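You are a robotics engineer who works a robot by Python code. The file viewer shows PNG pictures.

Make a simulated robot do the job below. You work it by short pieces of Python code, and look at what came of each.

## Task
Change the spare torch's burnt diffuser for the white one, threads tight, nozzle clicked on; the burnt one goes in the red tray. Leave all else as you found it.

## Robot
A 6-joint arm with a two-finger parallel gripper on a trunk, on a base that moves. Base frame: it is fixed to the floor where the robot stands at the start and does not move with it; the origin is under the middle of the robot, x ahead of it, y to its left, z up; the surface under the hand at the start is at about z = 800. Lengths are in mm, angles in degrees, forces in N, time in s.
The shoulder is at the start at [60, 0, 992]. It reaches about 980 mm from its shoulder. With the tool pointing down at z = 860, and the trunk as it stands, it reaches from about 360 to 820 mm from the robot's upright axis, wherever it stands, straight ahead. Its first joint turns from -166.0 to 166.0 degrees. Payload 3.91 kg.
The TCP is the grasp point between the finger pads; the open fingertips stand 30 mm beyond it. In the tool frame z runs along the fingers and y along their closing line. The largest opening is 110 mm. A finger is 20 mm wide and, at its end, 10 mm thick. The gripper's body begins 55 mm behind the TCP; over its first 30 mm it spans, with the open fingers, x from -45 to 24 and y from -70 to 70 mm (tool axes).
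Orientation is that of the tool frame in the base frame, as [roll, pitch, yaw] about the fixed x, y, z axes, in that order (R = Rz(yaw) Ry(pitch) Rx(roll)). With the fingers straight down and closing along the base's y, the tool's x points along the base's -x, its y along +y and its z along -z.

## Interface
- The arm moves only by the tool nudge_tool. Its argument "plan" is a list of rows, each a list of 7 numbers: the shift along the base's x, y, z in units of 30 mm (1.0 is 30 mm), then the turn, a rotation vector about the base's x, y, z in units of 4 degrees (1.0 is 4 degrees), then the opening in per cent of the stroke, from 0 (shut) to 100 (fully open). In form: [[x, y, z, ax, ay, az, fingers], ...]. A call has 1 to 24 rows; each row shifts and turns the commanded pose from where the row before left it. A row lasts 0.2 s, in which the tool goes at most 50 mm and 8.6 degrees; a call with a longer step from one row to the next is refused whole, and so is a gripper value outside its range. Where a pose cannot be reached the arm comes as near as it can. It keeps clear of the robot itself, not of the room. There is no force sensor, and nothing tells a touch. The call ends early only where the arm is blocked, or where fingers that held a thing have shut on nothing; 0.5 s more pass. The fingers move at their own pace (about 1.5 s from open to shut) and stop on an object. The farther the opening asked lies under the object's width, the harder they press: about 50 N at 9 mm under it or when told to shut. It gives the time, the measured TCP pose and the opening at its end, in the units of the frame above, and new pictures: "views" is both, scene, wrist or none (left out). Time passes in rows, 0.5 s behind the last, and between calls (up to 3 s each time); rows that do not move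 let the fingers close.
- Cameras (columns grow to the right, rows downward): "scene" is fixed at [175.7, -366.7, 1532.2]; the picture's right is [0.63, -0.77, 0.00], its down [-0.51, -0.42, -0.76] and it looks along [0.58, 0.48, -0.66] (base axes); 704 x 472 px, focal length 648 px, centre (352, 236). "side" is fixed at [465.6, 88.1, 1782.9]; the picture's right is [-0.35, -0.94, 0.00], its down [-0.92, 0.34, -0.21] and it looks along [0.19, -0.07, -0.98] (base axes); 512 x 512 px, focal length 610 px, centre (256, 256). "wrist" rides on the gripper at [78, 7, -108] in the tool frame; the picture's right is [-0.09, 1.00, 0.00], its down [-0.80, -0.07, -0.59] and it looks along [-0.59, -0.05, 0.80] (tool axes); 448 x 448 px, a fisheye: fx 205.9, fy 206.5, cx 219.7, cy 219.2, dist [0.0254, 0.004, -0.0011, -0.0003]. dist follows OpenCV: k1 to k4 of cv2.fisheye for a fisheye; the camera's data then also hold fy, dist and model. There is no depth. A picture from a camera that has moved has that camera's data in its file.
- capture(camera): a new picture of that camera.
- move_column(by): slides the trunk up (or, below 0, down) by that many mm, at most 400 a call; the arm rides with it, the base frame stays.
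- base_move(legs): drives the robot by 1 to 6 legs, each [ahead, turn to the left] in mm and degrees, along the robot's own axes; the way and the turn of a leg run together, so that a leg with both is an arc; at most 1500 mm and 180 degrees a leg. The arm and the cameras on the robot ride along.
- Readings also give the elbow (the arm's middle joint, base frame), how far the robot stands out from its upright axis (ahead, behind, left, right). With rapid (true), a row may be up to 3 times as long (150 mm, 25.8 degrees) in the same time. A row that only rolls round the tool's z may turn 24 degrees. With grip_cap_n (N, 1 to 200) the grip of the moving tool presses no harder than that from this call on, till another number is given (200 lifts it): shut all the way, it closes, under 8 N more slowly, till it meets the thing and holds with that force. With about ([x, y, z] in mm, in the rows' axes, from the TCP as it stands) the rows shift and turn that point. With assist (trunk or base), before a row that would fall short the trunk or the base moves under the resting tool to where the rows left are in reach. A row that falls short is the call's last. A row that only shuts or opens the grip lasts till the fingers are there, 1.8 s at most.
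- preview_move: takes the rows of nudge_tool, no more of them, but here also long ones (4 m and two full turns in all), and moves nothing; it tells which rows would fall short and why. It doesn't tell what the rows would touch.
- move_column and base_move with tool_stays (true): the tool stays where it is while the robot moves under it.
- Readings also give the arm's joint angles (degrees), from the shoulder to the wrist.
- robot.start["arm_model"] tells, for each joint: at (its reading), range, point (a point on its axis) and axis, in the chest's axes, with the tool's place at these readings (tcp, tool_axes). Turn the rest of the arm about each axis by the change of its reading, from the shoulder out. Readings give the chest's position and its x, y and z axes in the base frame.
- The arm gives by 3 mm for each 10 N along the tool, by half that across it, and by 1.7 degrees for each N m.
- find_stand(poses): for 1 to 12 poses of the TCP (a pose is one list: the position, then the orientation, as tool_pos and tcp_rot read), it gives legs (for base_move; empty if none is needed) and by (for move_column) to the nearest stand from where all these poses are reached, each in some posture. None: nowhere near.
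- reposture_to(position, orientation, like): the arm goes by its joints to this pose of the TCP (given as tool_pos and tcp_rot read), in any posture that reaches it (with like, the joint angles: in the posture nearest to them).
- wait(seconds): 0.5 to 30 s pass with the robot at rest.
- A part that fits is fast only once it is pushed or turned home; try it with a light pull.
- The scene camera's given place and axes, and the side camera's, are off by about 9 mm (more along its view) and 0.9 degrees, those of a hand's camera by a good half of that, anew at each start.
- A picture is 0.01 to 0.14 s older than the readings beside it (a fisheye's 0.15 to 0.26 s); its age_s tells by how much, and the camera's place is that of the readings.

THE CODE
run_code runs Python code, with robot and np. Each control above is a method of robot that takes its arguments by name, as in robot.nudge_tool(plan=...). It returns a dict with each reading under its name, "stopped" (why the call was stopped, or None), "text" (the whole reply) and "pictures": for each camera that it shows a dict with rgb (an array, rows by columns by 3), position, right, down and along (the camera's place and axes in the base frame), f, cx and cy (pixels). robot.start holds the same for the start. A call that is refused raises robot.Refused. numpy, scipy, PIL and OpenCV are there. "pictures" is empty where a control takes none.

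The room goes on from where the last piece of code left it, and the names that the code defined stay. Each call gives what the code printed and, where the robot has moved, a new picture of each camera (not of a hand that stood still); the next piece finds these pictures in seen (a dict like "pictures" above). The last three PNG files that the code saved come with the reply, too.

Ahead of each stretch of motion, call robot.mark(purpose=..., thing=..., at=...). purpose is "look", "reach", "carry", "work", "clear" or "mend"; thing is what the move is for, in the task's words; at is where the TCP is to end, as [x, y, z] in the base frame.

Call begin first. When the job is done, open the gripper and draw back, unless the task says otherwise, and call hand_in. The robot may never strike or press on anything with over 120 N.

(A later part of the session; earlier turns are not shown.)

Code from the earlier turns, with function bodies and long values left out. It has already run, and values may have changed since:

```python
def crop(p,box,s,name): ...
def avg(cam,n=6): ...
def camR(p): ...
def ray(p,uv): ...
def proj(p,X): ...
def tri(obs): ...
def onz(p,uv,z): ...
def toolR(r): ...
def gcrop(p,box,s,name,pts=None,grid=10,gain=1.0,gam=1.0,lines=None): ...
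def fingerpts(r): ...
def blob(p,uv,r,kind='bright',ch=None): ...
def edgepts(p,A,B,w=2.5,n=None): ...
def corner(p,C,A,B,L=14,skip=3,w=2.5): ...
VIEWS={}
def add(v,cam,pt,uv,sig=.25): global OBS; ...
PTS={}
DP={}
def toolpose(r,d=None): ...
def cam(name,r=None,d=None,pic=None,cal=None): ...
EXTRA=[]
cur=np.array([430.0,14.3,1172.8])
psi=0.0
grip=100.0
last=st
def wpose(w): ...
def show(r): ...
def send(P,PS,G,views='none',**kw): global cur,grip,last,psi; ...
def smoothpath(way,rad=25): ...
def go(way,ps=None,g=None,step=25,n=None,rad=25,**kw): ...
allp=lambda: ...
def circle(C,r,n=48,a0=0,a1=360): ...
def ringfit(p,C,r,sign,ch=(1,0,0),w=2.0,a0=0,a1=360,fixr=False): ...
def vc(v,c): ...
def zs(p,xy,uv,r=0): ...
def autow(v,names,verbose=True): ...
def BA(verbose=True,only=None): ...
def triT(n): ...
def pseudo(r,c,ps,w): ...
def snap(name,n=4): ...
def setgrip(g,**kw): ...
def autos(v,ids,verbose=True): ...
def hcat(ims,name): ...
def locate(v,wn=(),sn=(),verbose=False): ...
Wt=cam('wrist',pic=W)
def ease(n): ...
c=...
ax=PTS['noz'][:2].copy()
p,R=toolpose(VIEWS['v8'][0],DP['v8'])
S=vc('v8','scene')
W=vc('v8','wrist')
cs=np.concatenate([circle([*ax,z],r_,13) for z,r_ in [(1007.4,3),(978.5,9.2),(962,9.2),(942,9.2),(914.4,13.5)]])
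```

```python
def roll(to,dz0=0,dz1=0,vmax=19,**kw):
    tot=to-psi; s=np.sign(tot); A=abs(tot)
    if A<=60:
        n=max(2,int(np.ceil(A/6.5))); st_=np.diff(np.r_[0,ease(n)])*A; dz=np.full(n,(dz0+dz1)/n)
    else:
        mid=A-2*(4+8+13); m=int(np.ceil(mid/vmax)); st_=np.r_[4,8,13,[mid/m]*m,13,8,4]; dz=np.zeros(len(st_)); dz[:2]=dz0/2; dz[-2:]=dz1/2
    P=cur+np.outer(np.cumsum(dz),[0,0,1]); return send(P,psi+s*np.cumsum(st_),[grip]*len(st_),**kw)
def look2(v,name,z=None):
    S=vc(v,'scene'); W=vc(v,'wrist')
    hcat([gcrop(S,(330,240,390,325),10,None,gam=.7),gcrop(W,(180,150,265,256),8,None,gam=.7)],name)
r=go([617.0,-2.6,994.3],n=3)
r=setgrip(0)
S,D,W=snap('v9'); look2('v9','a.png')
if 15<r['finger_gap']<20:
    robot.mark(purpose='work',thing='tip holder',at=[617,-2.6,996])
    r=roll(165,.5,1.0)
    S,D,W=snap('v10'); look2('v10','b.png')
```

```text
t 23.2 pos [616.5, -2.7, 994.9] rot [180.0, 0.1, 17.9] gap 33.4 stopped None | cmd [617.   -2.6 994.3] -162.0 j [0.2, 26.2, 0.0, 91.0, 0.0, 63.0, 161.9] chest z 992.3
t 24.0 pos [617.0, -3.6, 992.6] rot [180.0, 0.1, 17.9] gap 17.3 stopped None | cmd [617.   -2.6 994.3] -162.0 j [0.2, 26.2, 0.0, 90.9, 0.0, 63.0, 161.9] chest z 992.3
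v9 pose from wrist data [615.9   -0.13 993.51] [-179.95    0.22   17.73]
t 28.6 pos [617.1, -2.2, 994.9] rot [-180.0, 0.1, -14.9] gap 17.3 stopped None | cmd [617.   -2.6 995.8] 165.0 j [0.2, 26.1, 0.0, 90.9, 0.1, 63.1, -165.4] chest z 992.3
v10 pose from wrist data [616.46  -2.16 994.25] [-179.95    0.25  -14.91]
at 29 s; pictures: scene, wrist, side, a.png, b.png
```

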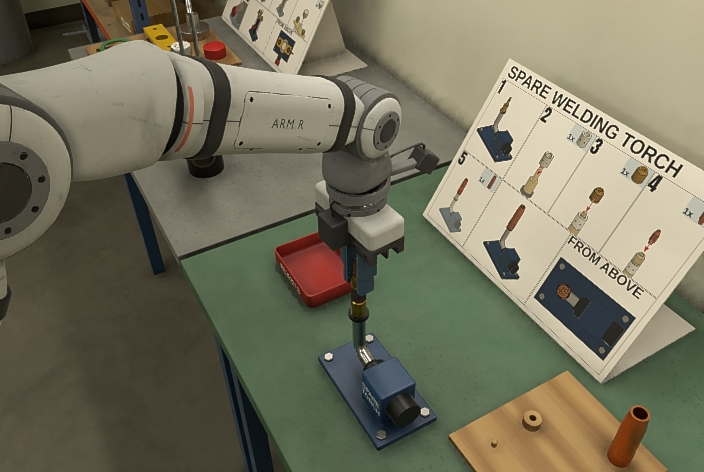

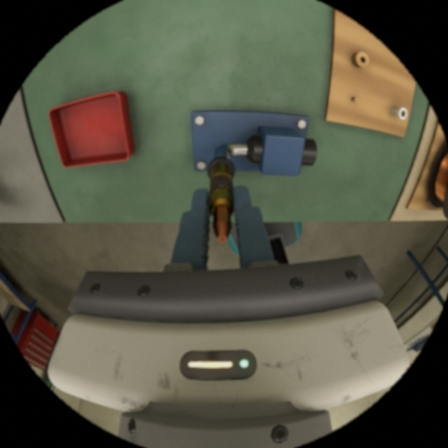

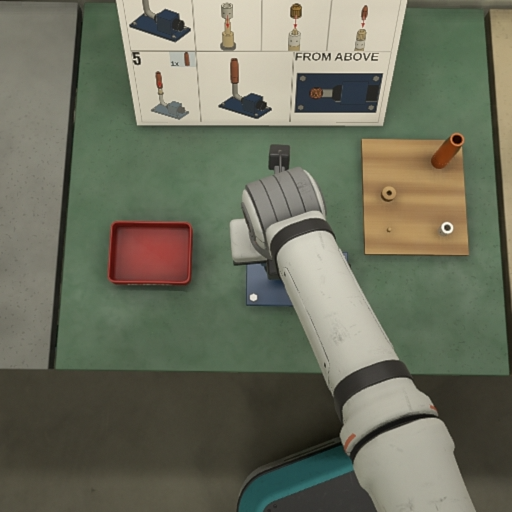

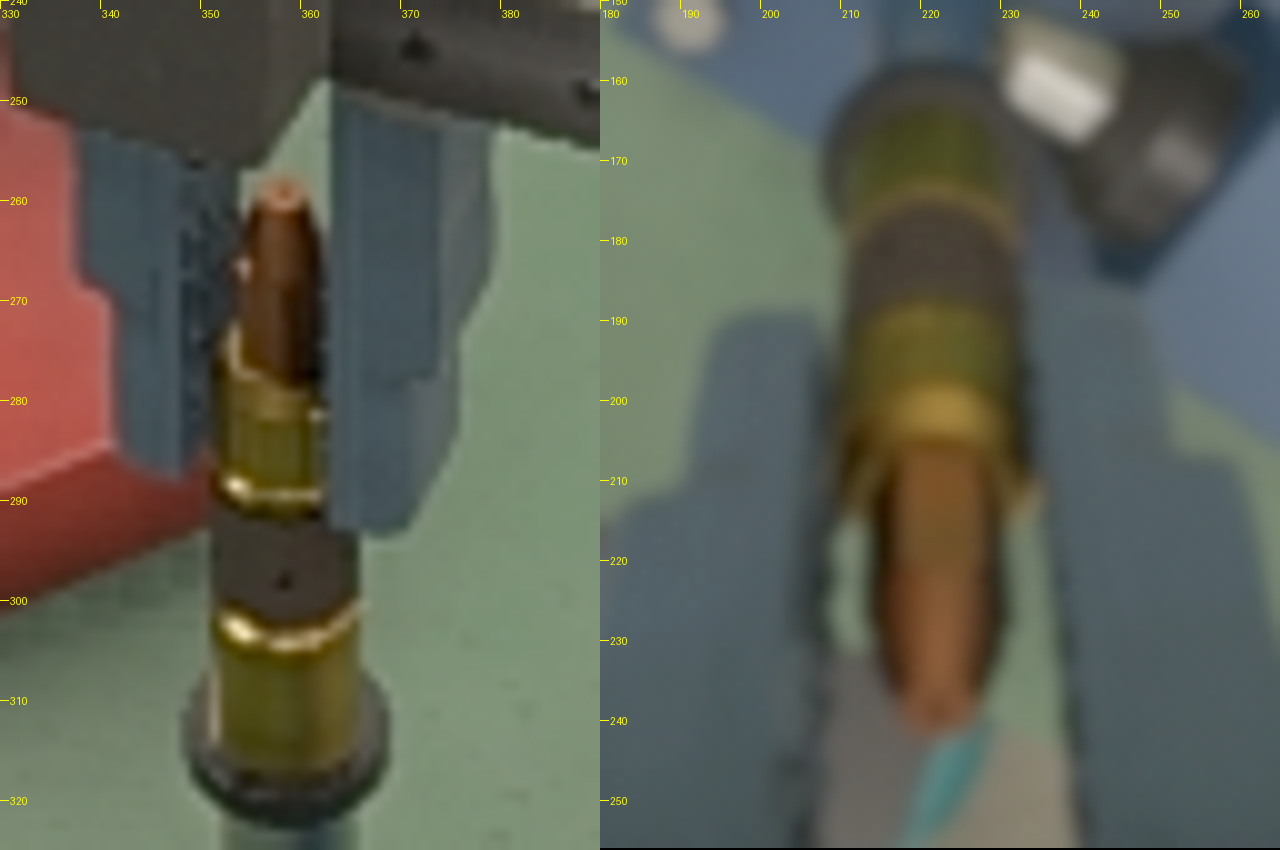

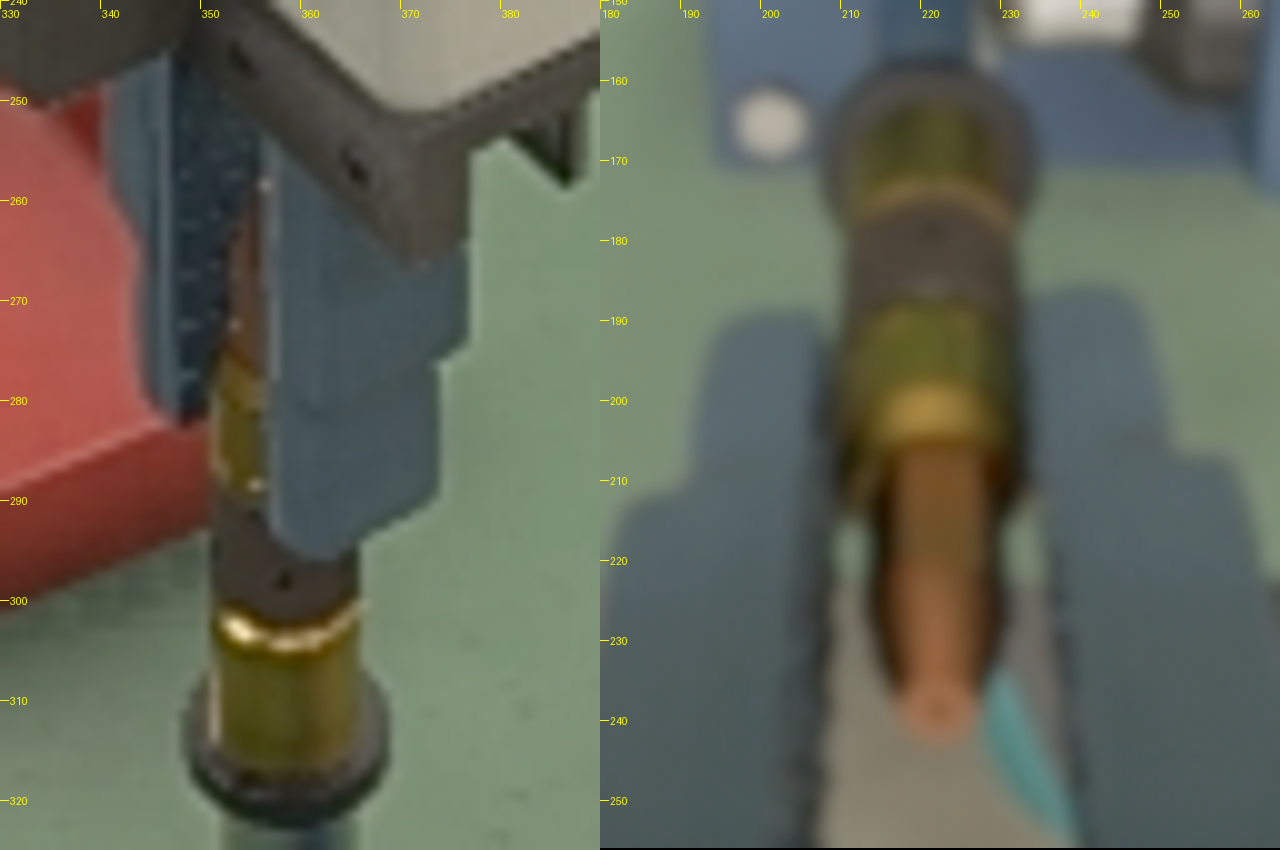

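```python
PTS['Tb2']=PTS['Ts2']*[-1,1,1]; PTS['Tb3']=PTS['Ts3']*[-1,1,1]; PTS['Ts0']=PTS['Ts3']*[1,-1,1]
def autos(v,ids,verbose=True):
    S=vc(v,'scene'); p,R=toolpose(VIEWS[v][0],DP.get(v))
    for i in ids:
        n=i if isinstance(i,str) else 'Ts%d'%i
        uv=proj(S,p+R@PTS[n]); q=blob(S,uv,3.2,'dark'); add(v,'scene',n,q,.2)
        if verbose: print(v,i,q,q-uv)
FAR=['b1','b2','b3','sock','wd','c0','c3']
locate('v9',FAR,['Tb0','Tb1']); locate('v10',FAR,['Tb0','Tb1'])
r=go(cur+[0,0,3.5],n=3)
S,D,W=snap('v11'); locate('v11',FAR,['Tb0','Tb1']); look2('v11','a.png')
```

```text
v9 true [617.75  -1.86 993.58] drot [-0.02 -0.01 -0.09] true-cmd [ 0.75  0.74 -0.72] max res 1.5
v10 true [617.82  -2.2  994.76] drot [-0.02  0.03 -1.01] true-cmd [ 0.82  0.4  -1.04] max res 10.1
t 29.3 pos [617.1, -2.2, 994.9] rot [-180.0, 0.2, -14.9] gap 17.3 stopped None | cmd [617.   -2.6 999.3] 165.0 j [0.3, 26.1, 0.0, 90.9, 0.1, 63.1, -165.4] chest z 991.7
v11 pose from wrist data [616.42  -2.18 994.2 ] [-179.95    0.29  -14.96]
v11 true [617.62  -1.72 994.5 ] drot [-0.13 -0.07  0.01] true-cmd [ 0.62  0.88 -4.8 ] max res 2.4
at 29 s; pictures: scene, wrist, side, a.png
```

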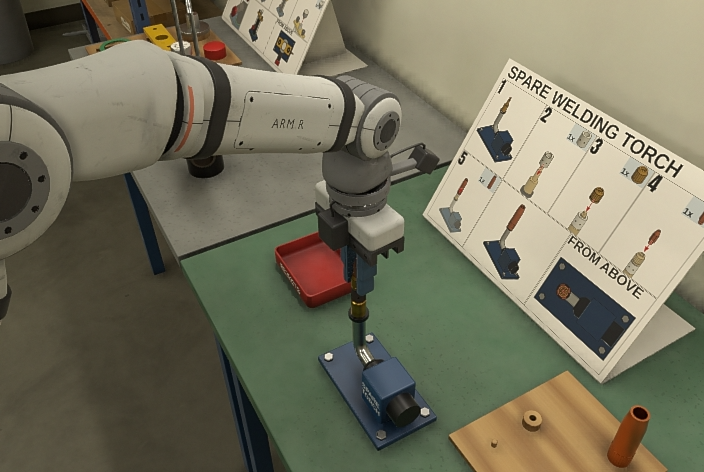

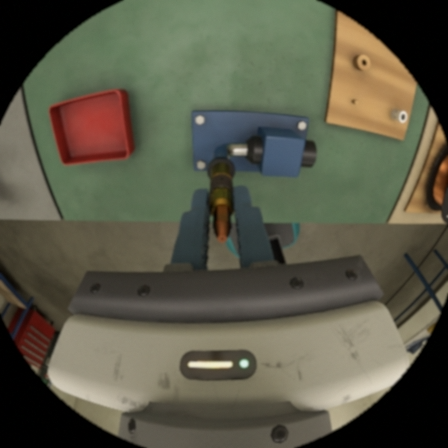

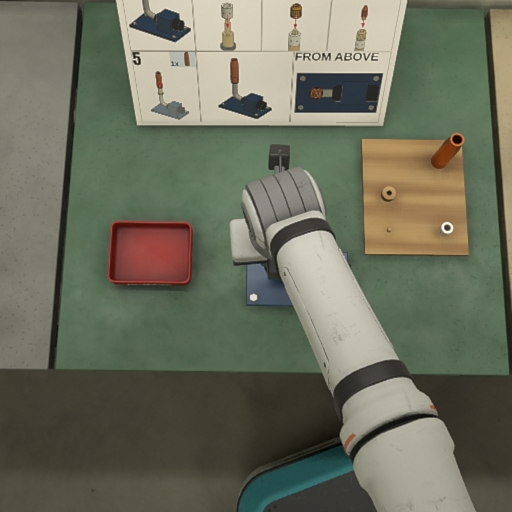

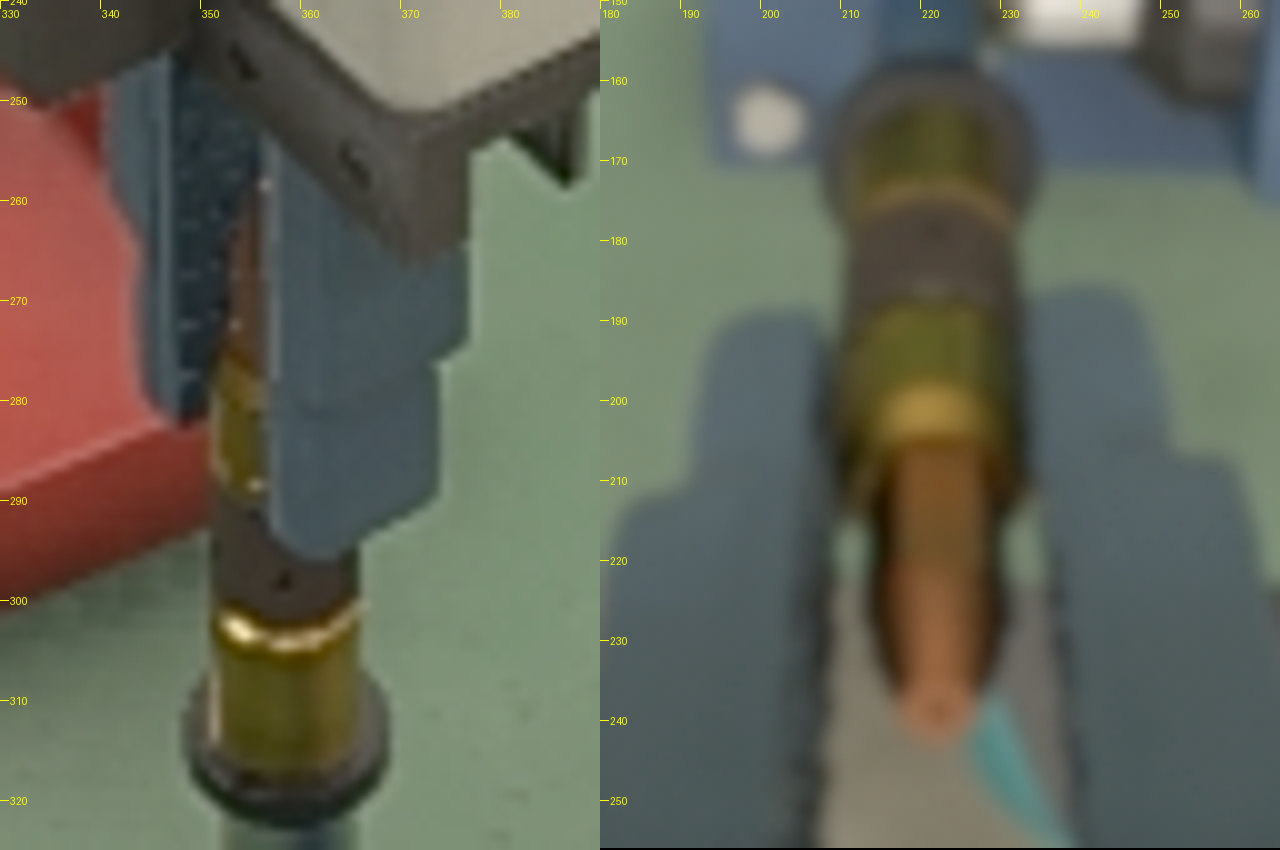

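```python
def settle(): 
    global last
    last=robot.wait(seconds=.5)
def rewind(z,to,g=24):
    c=np.array([cur[0],cur[1],z]); send([c,c],[psi,psi],[grip,g]); roll(to,vmax=23.5); return setgrip(0)
r=rewind(995.2,-165)
S,D,W=snap('v12'); locate('v12',FAR,['Tb0','Tb1']); look2('v12','a.png')
r=roll(165,2.5,1.5); settle()
S,D,W=snap('v13'); locate('v13',FAR,['Tb0','Tb1']); look2('v13','b.png')
```

```text
t 30.2 pos [617.5, -2.2, 995.1] rot [-180.0, 0.1, -14.9] gap 26.3 stopped None | cmd [617.   -2.6 995.2] 165.0 j [0.2, 26.2, 0.0, 90.7, 0.1, 63.1, -165.3] chest z 991.9
t 34.2 pos [617.3, -3.2, 994.1] rot [179.9, 0.1, 14.9] gap 26.3 stopped None | cmd [617.   -2.6 995.2] -165.0 j [0.3, 26.2, 0.0, 90.9, -0.1, 63.0, 164.8] chest z 992.2
t 34.9 pos [617.3, -2.2, 993.5] rot [179.9, 0.2, 14.9] gap 17.1 stopped None | cmd [617.   -2.6 995.2] -165.0 j [0.2, 26.2, 0.0, 90.9, -0.1, 63.0, 164.9] chest z 992.2
v12 pose from wrist data [616.88  -1.53 993.49] [179.84   0.15  14.95]
v12 true [617.6   -1.86 994.28] drot [-0.02 -0.01 -0.05] true-cmd [ 0.6   0.74 -0.92] max res 1.4
t 39.5 pos [615.6, -2.1, 995.5] rot [179.9, 0.2, -14.7] gap 17.1 stopped None | cmd [617.   -2.6 999.2] 165.0 j [0.2, 26.0, 0.0, 90.8, -0.1, 63.3, -165.6] chest z 991.3
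v13 pose from wrist data [616.96  -1.78 994.47] [179.7    0.36 -14.65]
v13 true [617.67  -1.5  995.35] drot [-0.13 -0.04  0.12] true-cmd [ 0.67  1.1  -3.85] max res 22.0
at 40 s; pictures: scene, wrist, side, a.png, b.png
```

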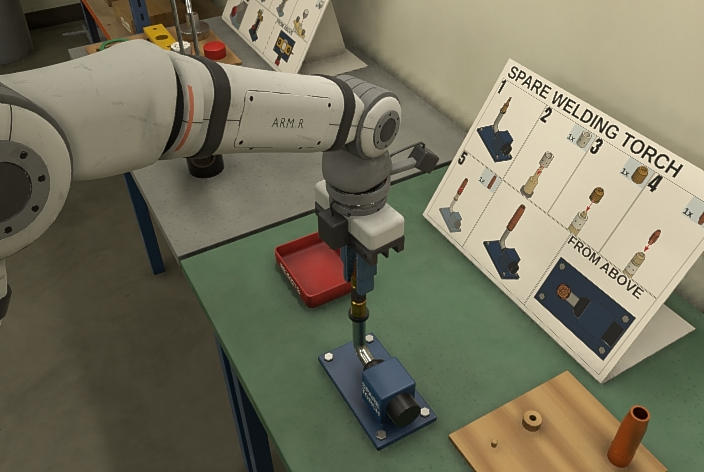

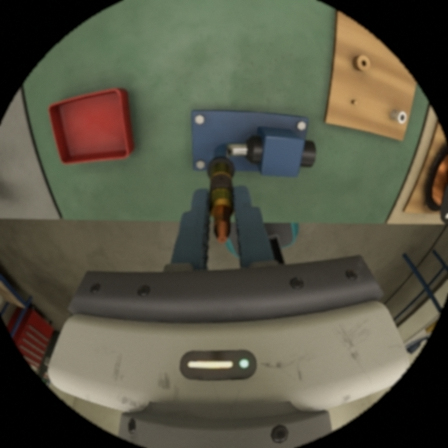

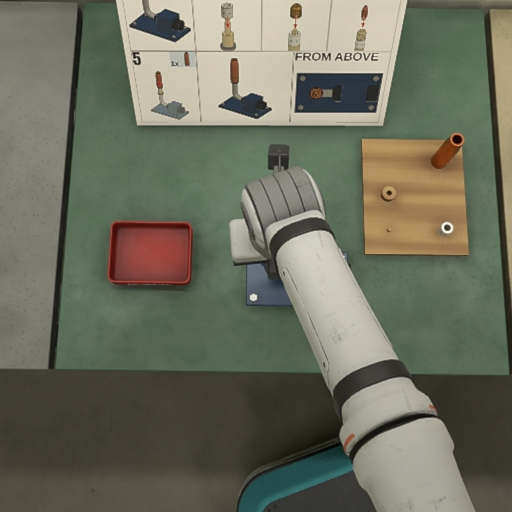

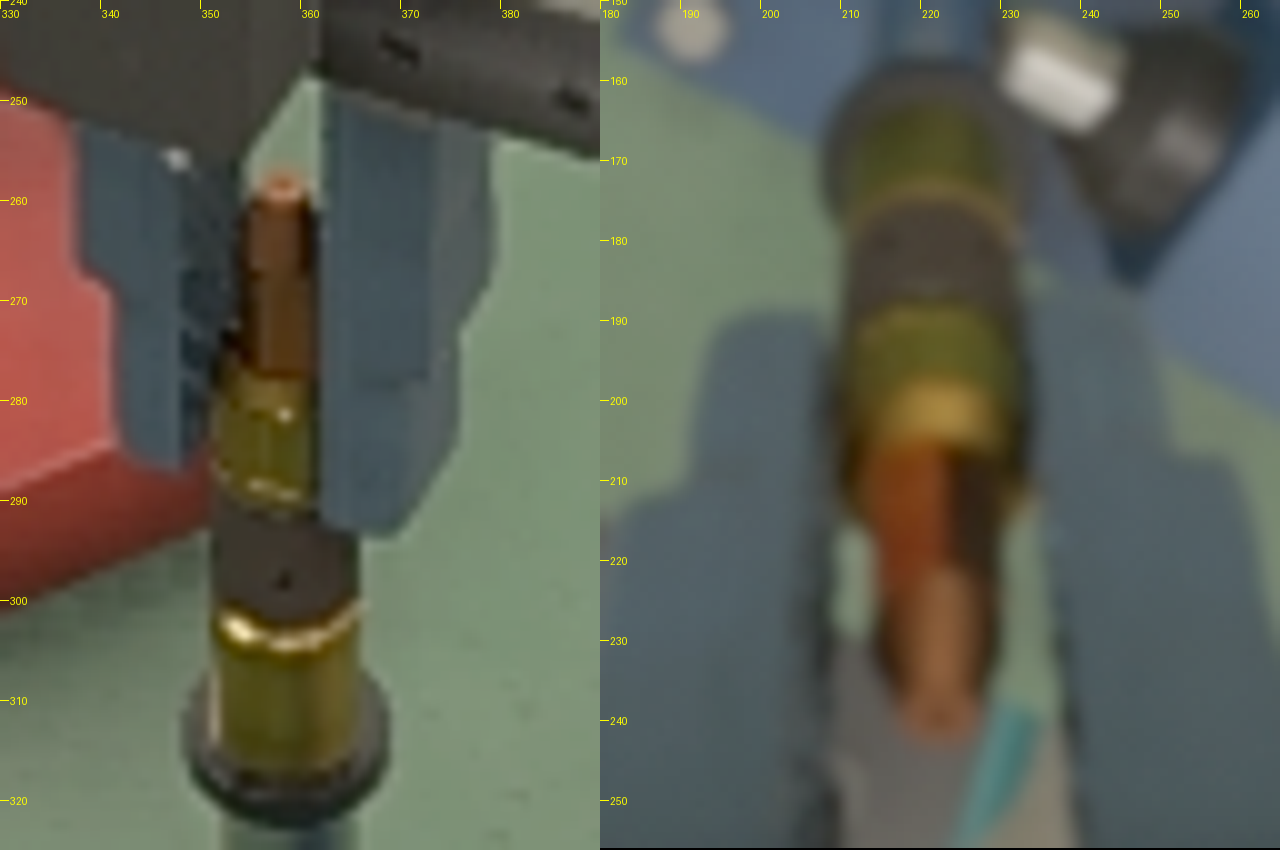

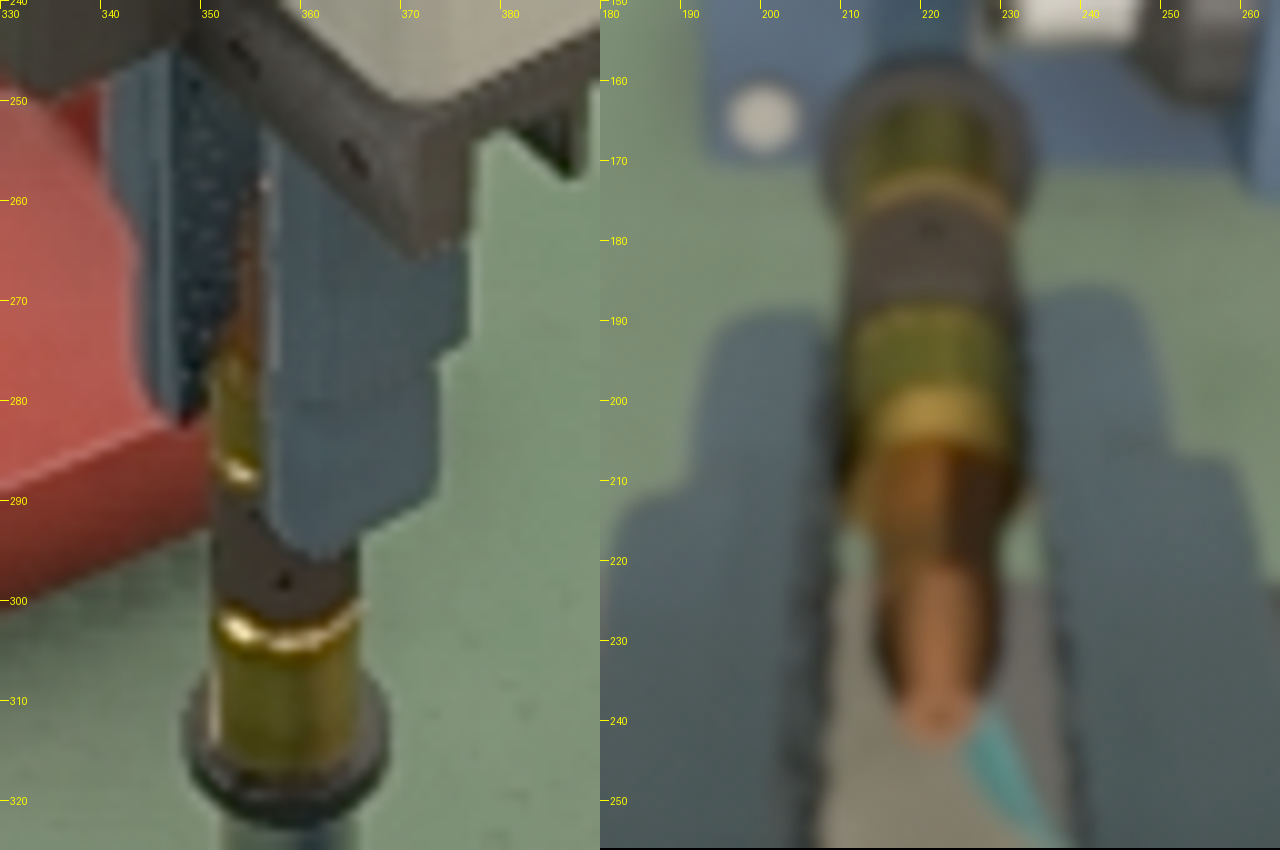

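```python
r=rewind(996.0,-165)
S,D,W=snap('v14'); locate('v14',FAR,['Tb0','Tb1']); look2('v14','a.png')
r=roll(165,2.5,1.5); settle()
S,D,W=snap('v15'); locate('v15',FAR,[]); look2('v15','b.png')
```

```text
t 41.0 pos [615.8, -4.1, 995.3] rot [-179.8, -0.1, -14.8] gap 26.0 stopped None | cmd [617.   -2.6 996. ] 165.0 j [0.4, 25.8, 0.0, 91.2, 0.2, 62.8, -165.7] chest z 991.4
t 45.0 pos [616.8, -3.1, 995.4] rot [-179.9, 0.2, 15.0] gap 26.0 stopped None | cmd [617.   -2.6 996. ] -165.0 j [0.3, 26.1, 0.0, 90.8, 0.1, 63.1, 164.6] chest z 991.4
t 45.8 pos [616.8, -1.2, 995.0] rot [-179.8, 0.2, 15.0] gap 17.1 stopped None | cmd [617.   -2.6 996. ] -165.0 j [0.3, 26.1, 0.0, 90.8, 0.2, 63.2, 164.6] chest z 991.4
v14 pose from wrist data [616.46  -1.07 995.5 ] [-179.86    0.14   14.94]
v14 true [617.58  -1.84 995.07] drot [-0.02 -0.01 -0.06] true-cmd [ 0.58  0.76 -0.93] max res 1.6
t 50.4 pos [616.8, -2.4, 996.3] rot [-179.9, 0.2, -14.5] gap 17.1 stopped None | cmd [ 617.    -2.6 1000. ] 165.0 j [0.3, 25.9, 0.0, 90.9, 0.1, 63.2, -165.8] chest z 991.4
v15 pose from wrist data [616.77  -2.73 996.43] [179.96   0.17 -14.7 ]
v15 true [617.78  -2.53 996.14] drot [ 0.04 -0.01  0.07] true-cmd [ 0.78  0.07 -3.86] max res 1.2
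at 51 s; pictures: scene, wrist, side, a.png, b.png
```

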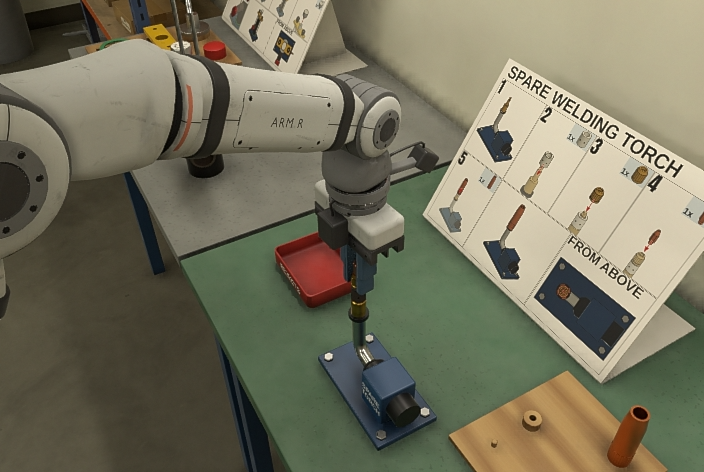

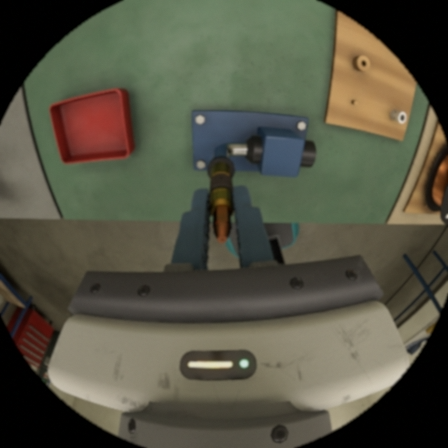

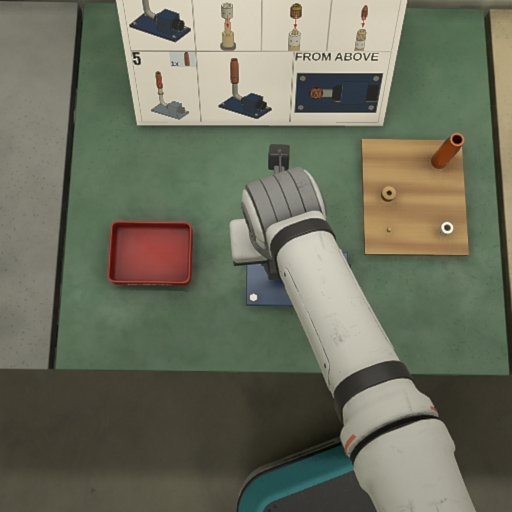

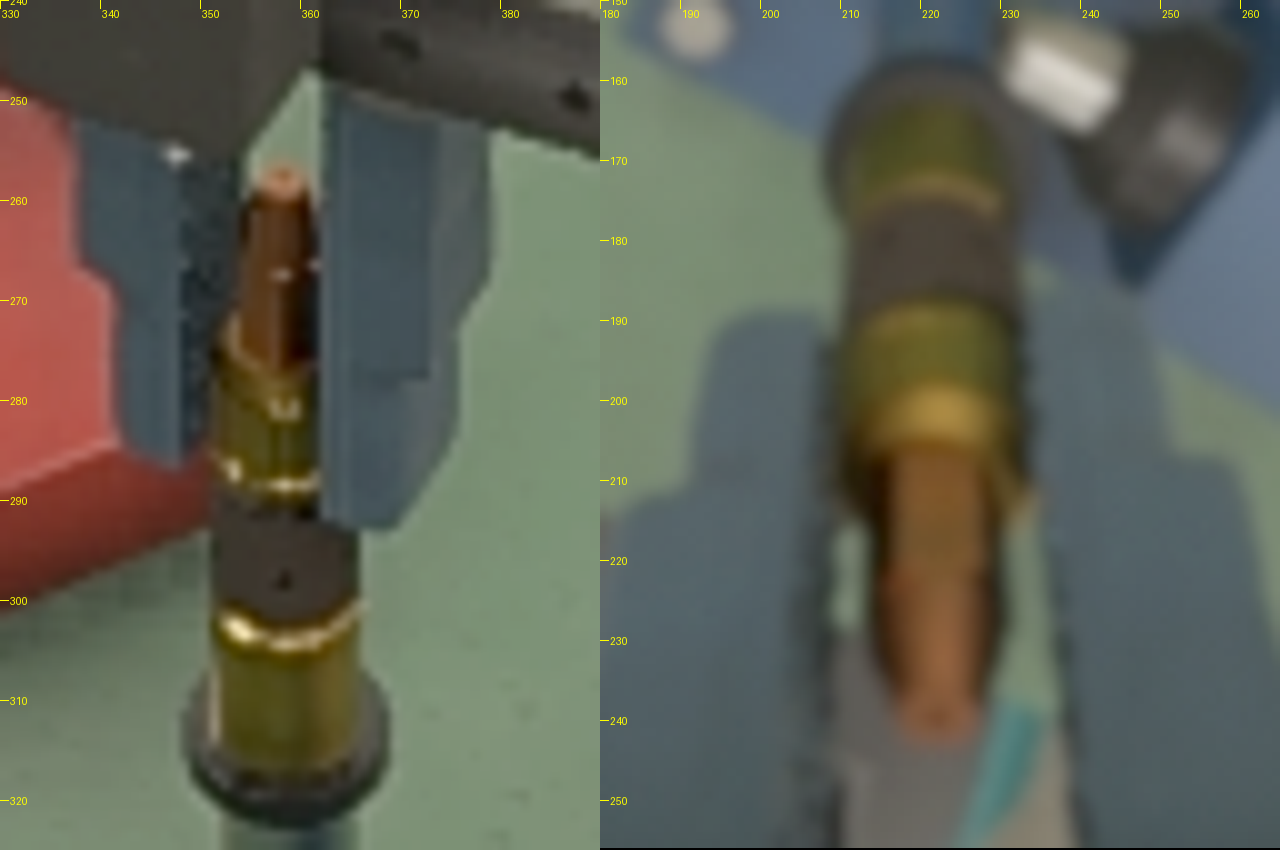

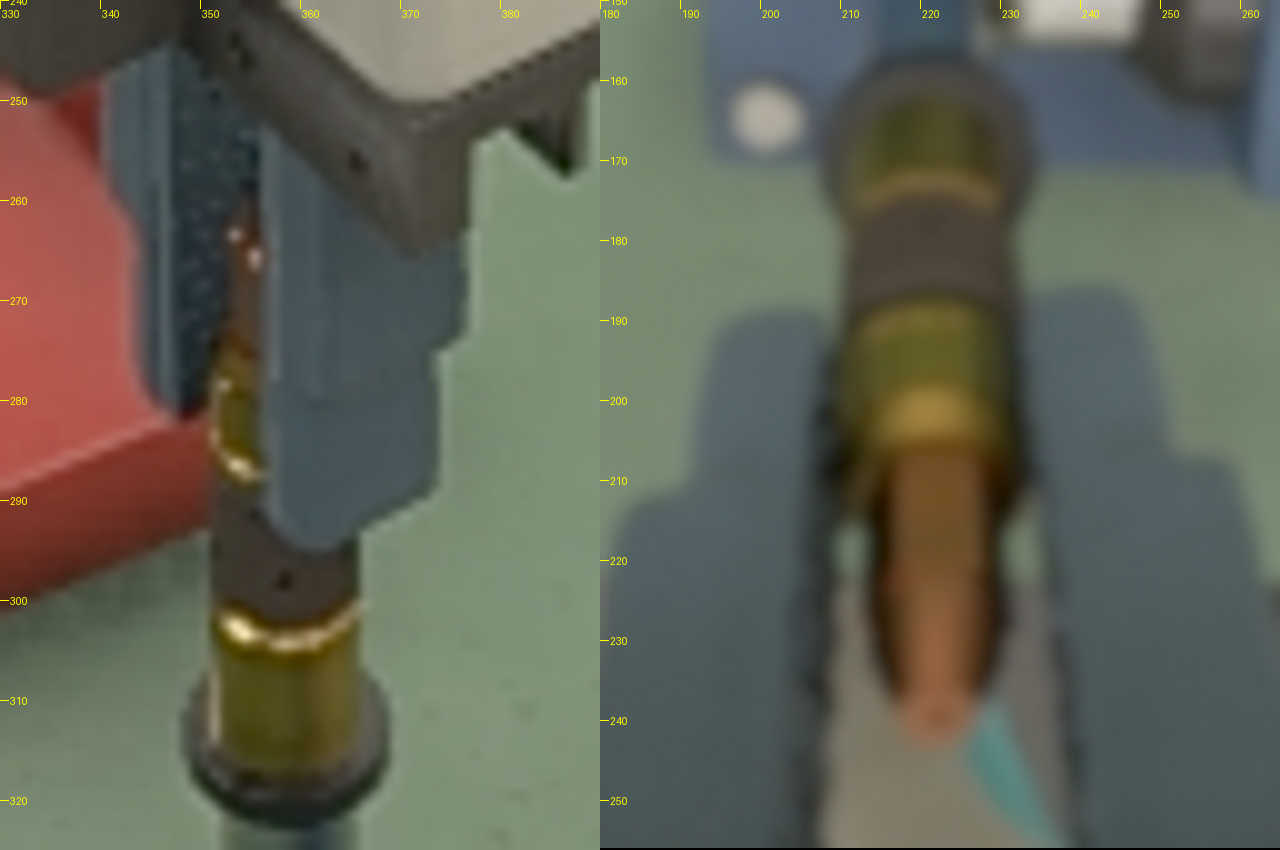

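```python
r=rewind(996.9,-165)
S,D,W=snap('v16'); locate('v16',FAR,['Tb0','Tb1']); look2('v16','a.png')
r=roll(165,2.5,1.5); settle()
S,D,W=snap('v17'); locate('v17',FAR,[]); look2('v17','b.png')
```

```text
t 51.7 pos [616.3, -4.2, 997.0] rot [-179.9, 0.1, -14.6] gap 25.8 stopped None | cmd [617.   -2.6 996.9] 165.0 j [0.2, 26.0, 0.0, 90.7, 0.0, 63.3, -165.7] chest z 991.5
t 55.8 pos [614.9, -1.9, 997.8] rot [180.0, 0.0, 15.2] gap 25.8 stopped None | cmd [617.   -2.6 996.9] -165.0 j [0.3, 25.9, 0.0, 90.9, -0.1, 63.1, 164.7] chest z 991.4
t 56.5 pos [615.7, -2.7, 996.5] rot [-179.9, 0.0, 15.2] gap 16.9 stopped None | cmd [617.   -2.6 996.9] -165.0 j [0.3, 25.9, 0.0, 90.9, 0.0, 63.1, 164.6] chest z 991.4
v16 pose from wrist data [617.08  -1.57 996.06] [179.98  -0.03  15.08]
v16 true [617.09  -1.91 996.61] drot [-0.1  -0.05 -0.09] true-cmd [ 0.09  0.69 -0.29] max res 1.3
t 61.1 pos [616.7, -1.7, 997.3] rot [-180.0, 0.1, -14.5] gap 16.8 stopped None | cmd [ 617.    -2.6 1000.9] 165.0 j [0.3, 25.8, 0.0, 90.8, 0.0, 63.4, -165.8] chest z 991.4
v17 pose from wrist data [616.59  -1.   997.03] [179.93   0.1  -14.49]
v17 true [617.24  -2.35 997.65] drot [ 0.04 -0.    0.07] true-cmd [ 0.24  0.25 -3.25] max res 0.9
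at 62 s; pictures: scene, wrist, side, a.png, b.png
```

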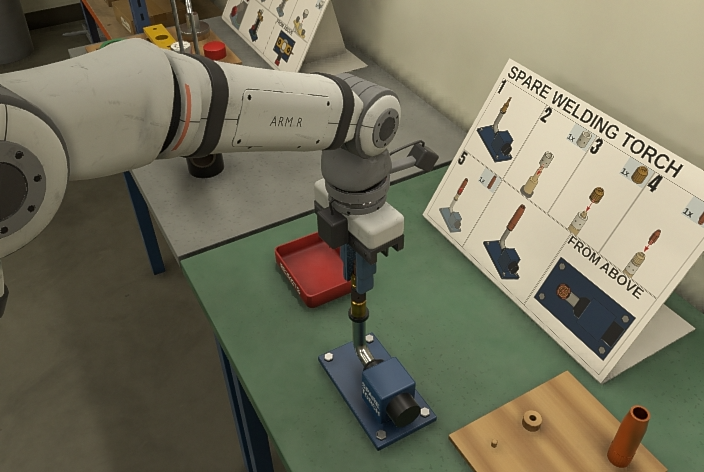

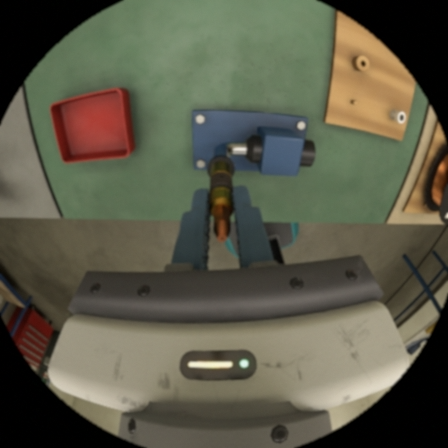

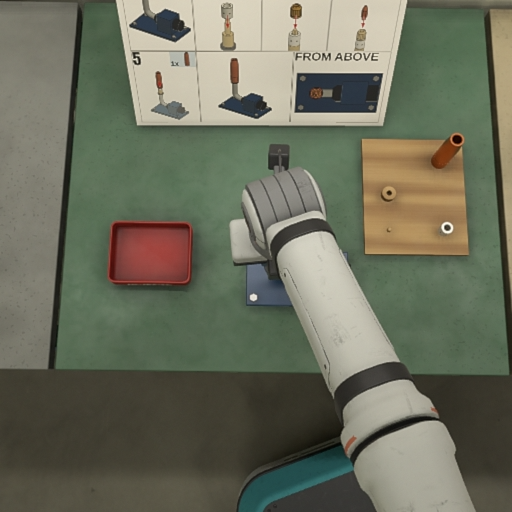

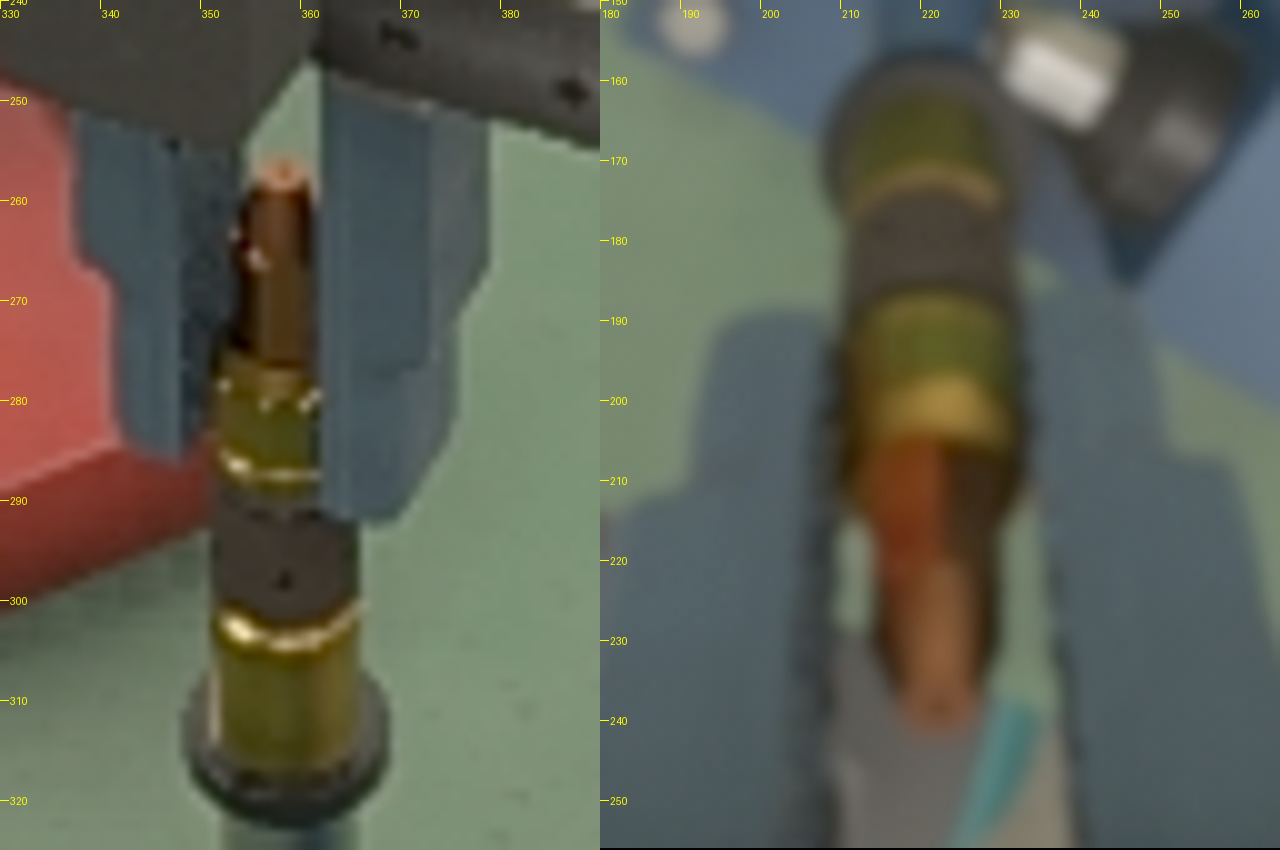

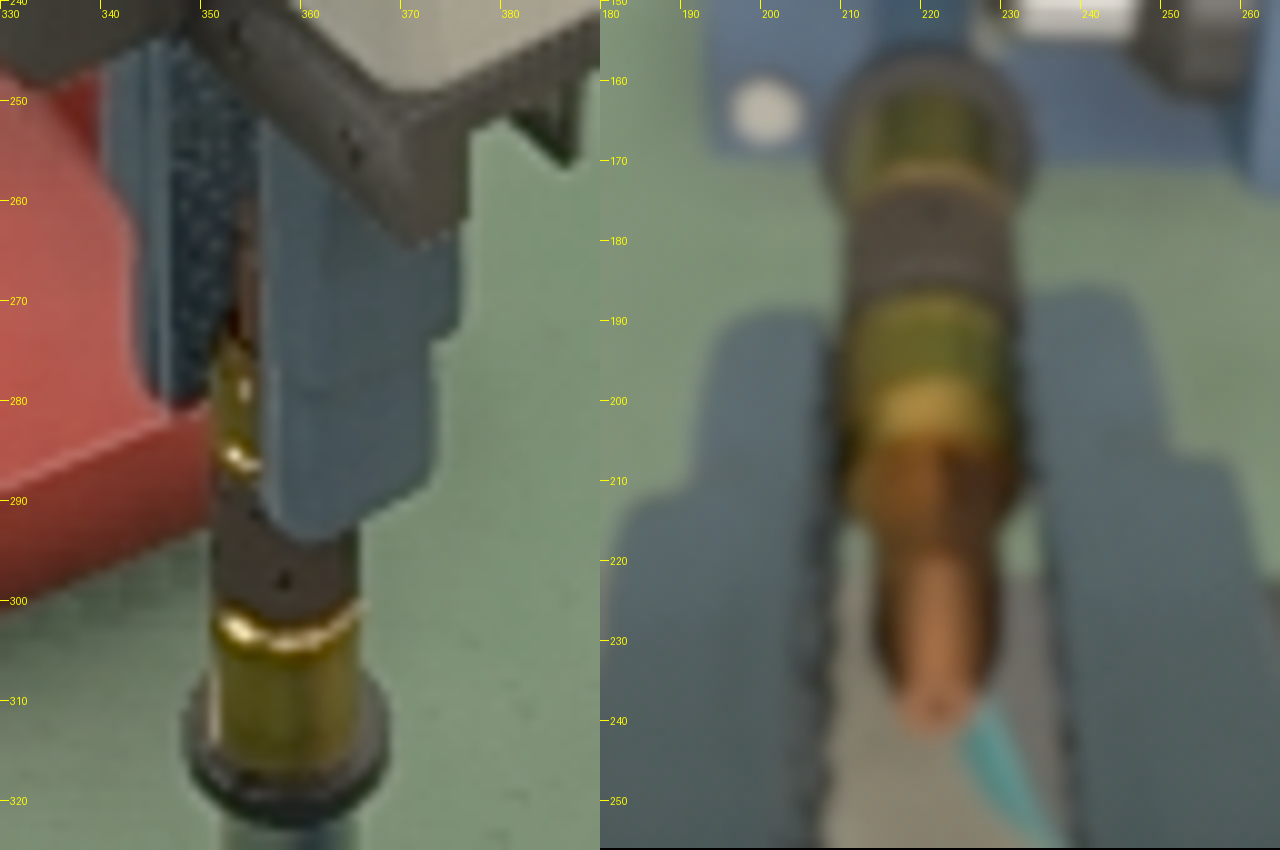

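```python
r=rewind(997.6,-165)
S,D,W=snap('v18'); locate('v18',FAR,['Tb0','Tb1']); look2('v18','a.png')
r=roll(165,2.5,1.5); settle()
S,D,W=snap('v19'); locate('v19',FAR,[]); look2('v19','b.png')
for v in ('v8','v9','v12','v14','v16','v18'):
    S=vc(v,'scene'); q=blob(S,(358.3,258.3),4.5,ch=(1,-.3,0)); print(v,q,zs(S,ax,q))
```

```text
t 62.4 pos [616.6, -2.6, 996.5] rot [179.8, 0.1, -14.7] gap 26.6 stopped None | cmd [617.   -2.6 997.6] 165.0 j [0.3, 25.9, 0.0, 91.0, -0.1, 63.1, -165.6] chest z 991.5
t 66.4 pos [617.3, -3.4, 996.5] rot [-179.8, 0.1, 15.1] gap 26.6 stopped None | cmd [617.   -2.6 997.6] -165.0 j [0.3, 26.1, 0.0, 90.6, 0.1, 63.5, 164.5] chest z 991.4
t 67.2 pos [617.2, -2.0, 997.0] rot [-179.8, 0.1, 15.1] gap 17.0 stopped None | cmd [617.   -2.6 997.6] -165.0 j [0.3, 26.0, 0.0, 90.7, 0.1, 63.4, 164.6] chest z 991.4
v18 pose from wrist data [616.89  -1.44 997.26] [-179.82    0.18   15.04]
v18 true [617.45  -1.97 996.93] drot [-0.01 -0.03 -0.03] true-cmd [ 0.45  0.63 -0.67] max res 1.6
t 71.8 pos [617.4, -2.5, 1000.0] rot [-180.0, 0.0, -14.4] gap 16.9 stopped None | cmd [ 617.    -2.6 1001.6] 165.0 j [0.3, 25.8, 0.0, 90.5, 0.2, 63.7, -166.0] chest z 991.4
v19 pose from wrist data [ 616.58   -2.76 1000.6 ] [-179.89    0.06  -14.59]
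v19 true [617.74  -2.8  999.98] drot [ 0.06 -0.01  0.09] true-cmd [ 0.74 -0.2  -1.62] max res 0.9
v8 [358.02 259.59] 1006.8499999997937
v9 [358.27 259.15] 1007.549999999793
v12 [358.29 258.38] 1008.7999999997919
v14 [358.14 257.8 ] 1009.749999999791
v16 [358.22 257.2 ] 1010.6999999997902
v18 [358.35 256.34] 1012.0999999997889
at 72 s; pictures: scene, wrist, side, a.png, b.png
```

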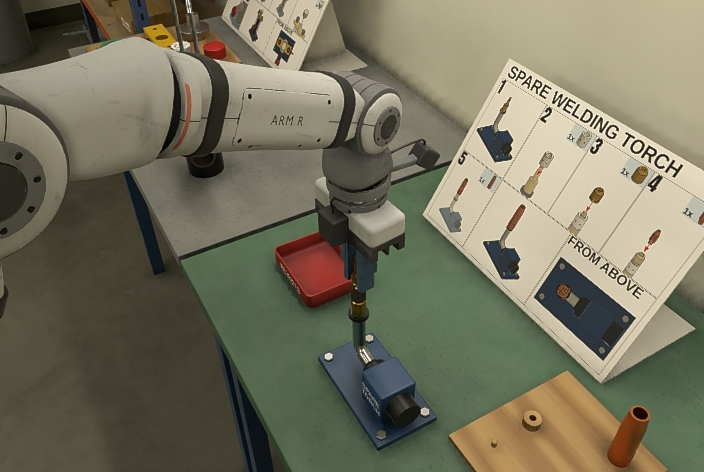

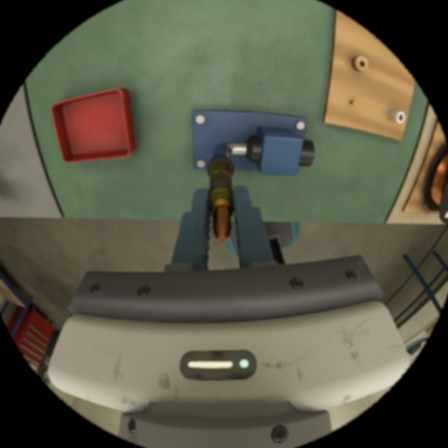

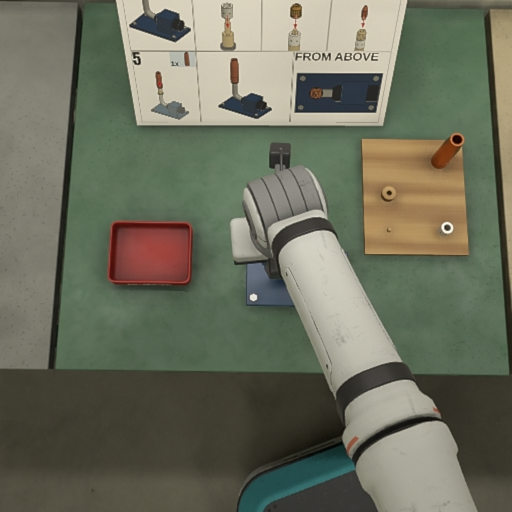

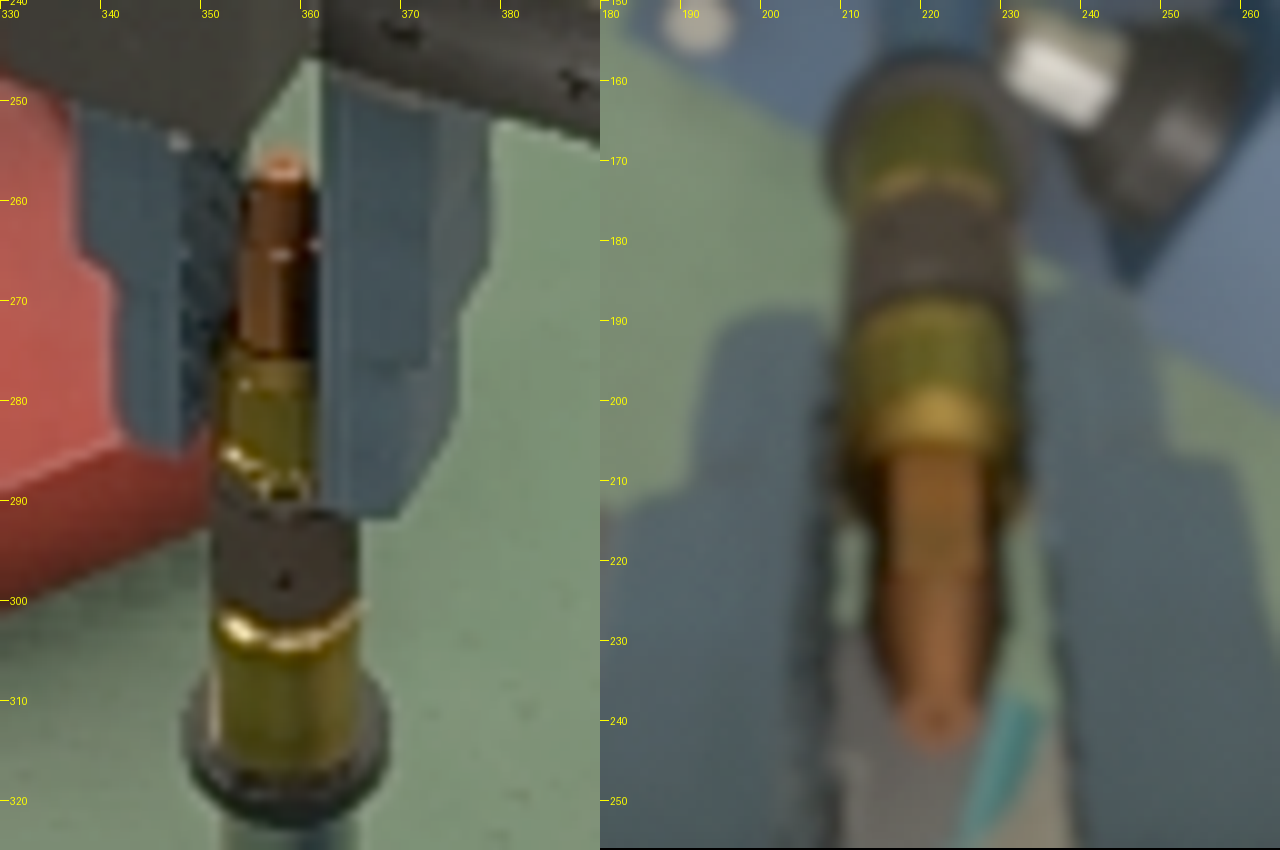

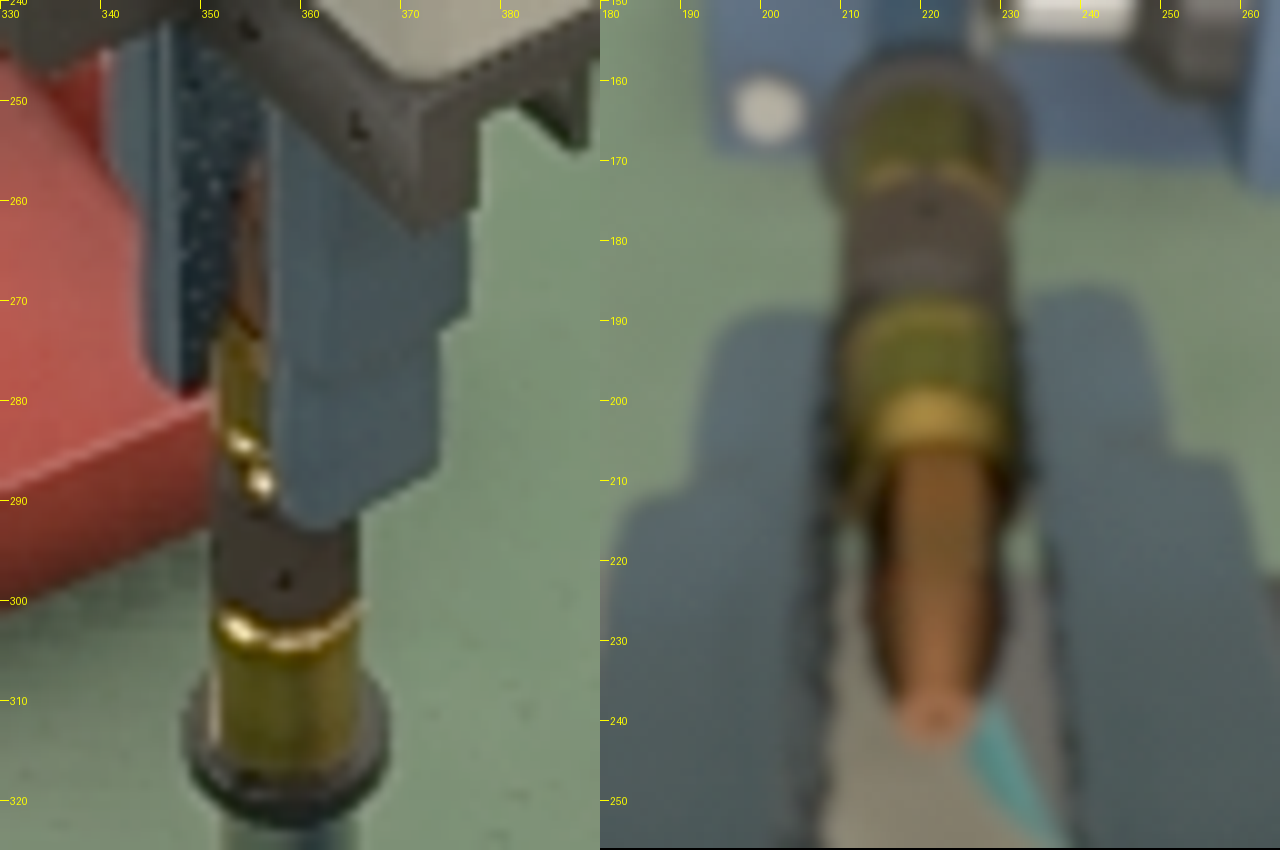

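```python
robot.mark(purpose='carry',thing='tip holder',at=[626.3,-211,839.5])
r=go([616.8,-2.4,1009],n=3)
if r['tool_pos'][2]>1005 and r['finger_gap']>15:
    r=go([[616.8,-2.4,1045],[623,-160,1010],[626.3,-211,930],[626.3,-211,858]],ps=70,n=18,rad=30); settle()
    S,D,W=snap('v20')
    gcrop(W,(100,60,360,290),5,'a.png',proj(W,allp()),gam=.7,grid=20)
    gcrop(S,(450,360,560,472),8,'b.png',proj(S,np.r_[allp(),fingerpts(VIEWS['v20'][0])]),gam=.7)
```

```text
t 73.3 pos [616.0, -2.4, 1008.7] rot [-179.8, 0.0, -14.6] gap 16.9 stopped None | cmd [ 616.8   -2.4 1009. ] 165.0 j [0.3, 25.3, 0.0, 90.0, 0.2, 64.6, -165.8] chest z 991.4
t 77.3 pos [625.5, -209.4, 857.0] rot [-180.0, 0.1, -109.2] gap 16.9 stopped None | cmd [ 626.3 -211.   858. ] 70.0 j [20.5, 41.4, 0.0, 87.8, 0.1, 50.8, -91.2] chest z 991.4
v20 pose from wrist data [ 626.83 -208.47  856.23] [ 179.9     0.03 -109.36]
at 78 s; pictures: scene, wrist, side, a.png, b.png
```

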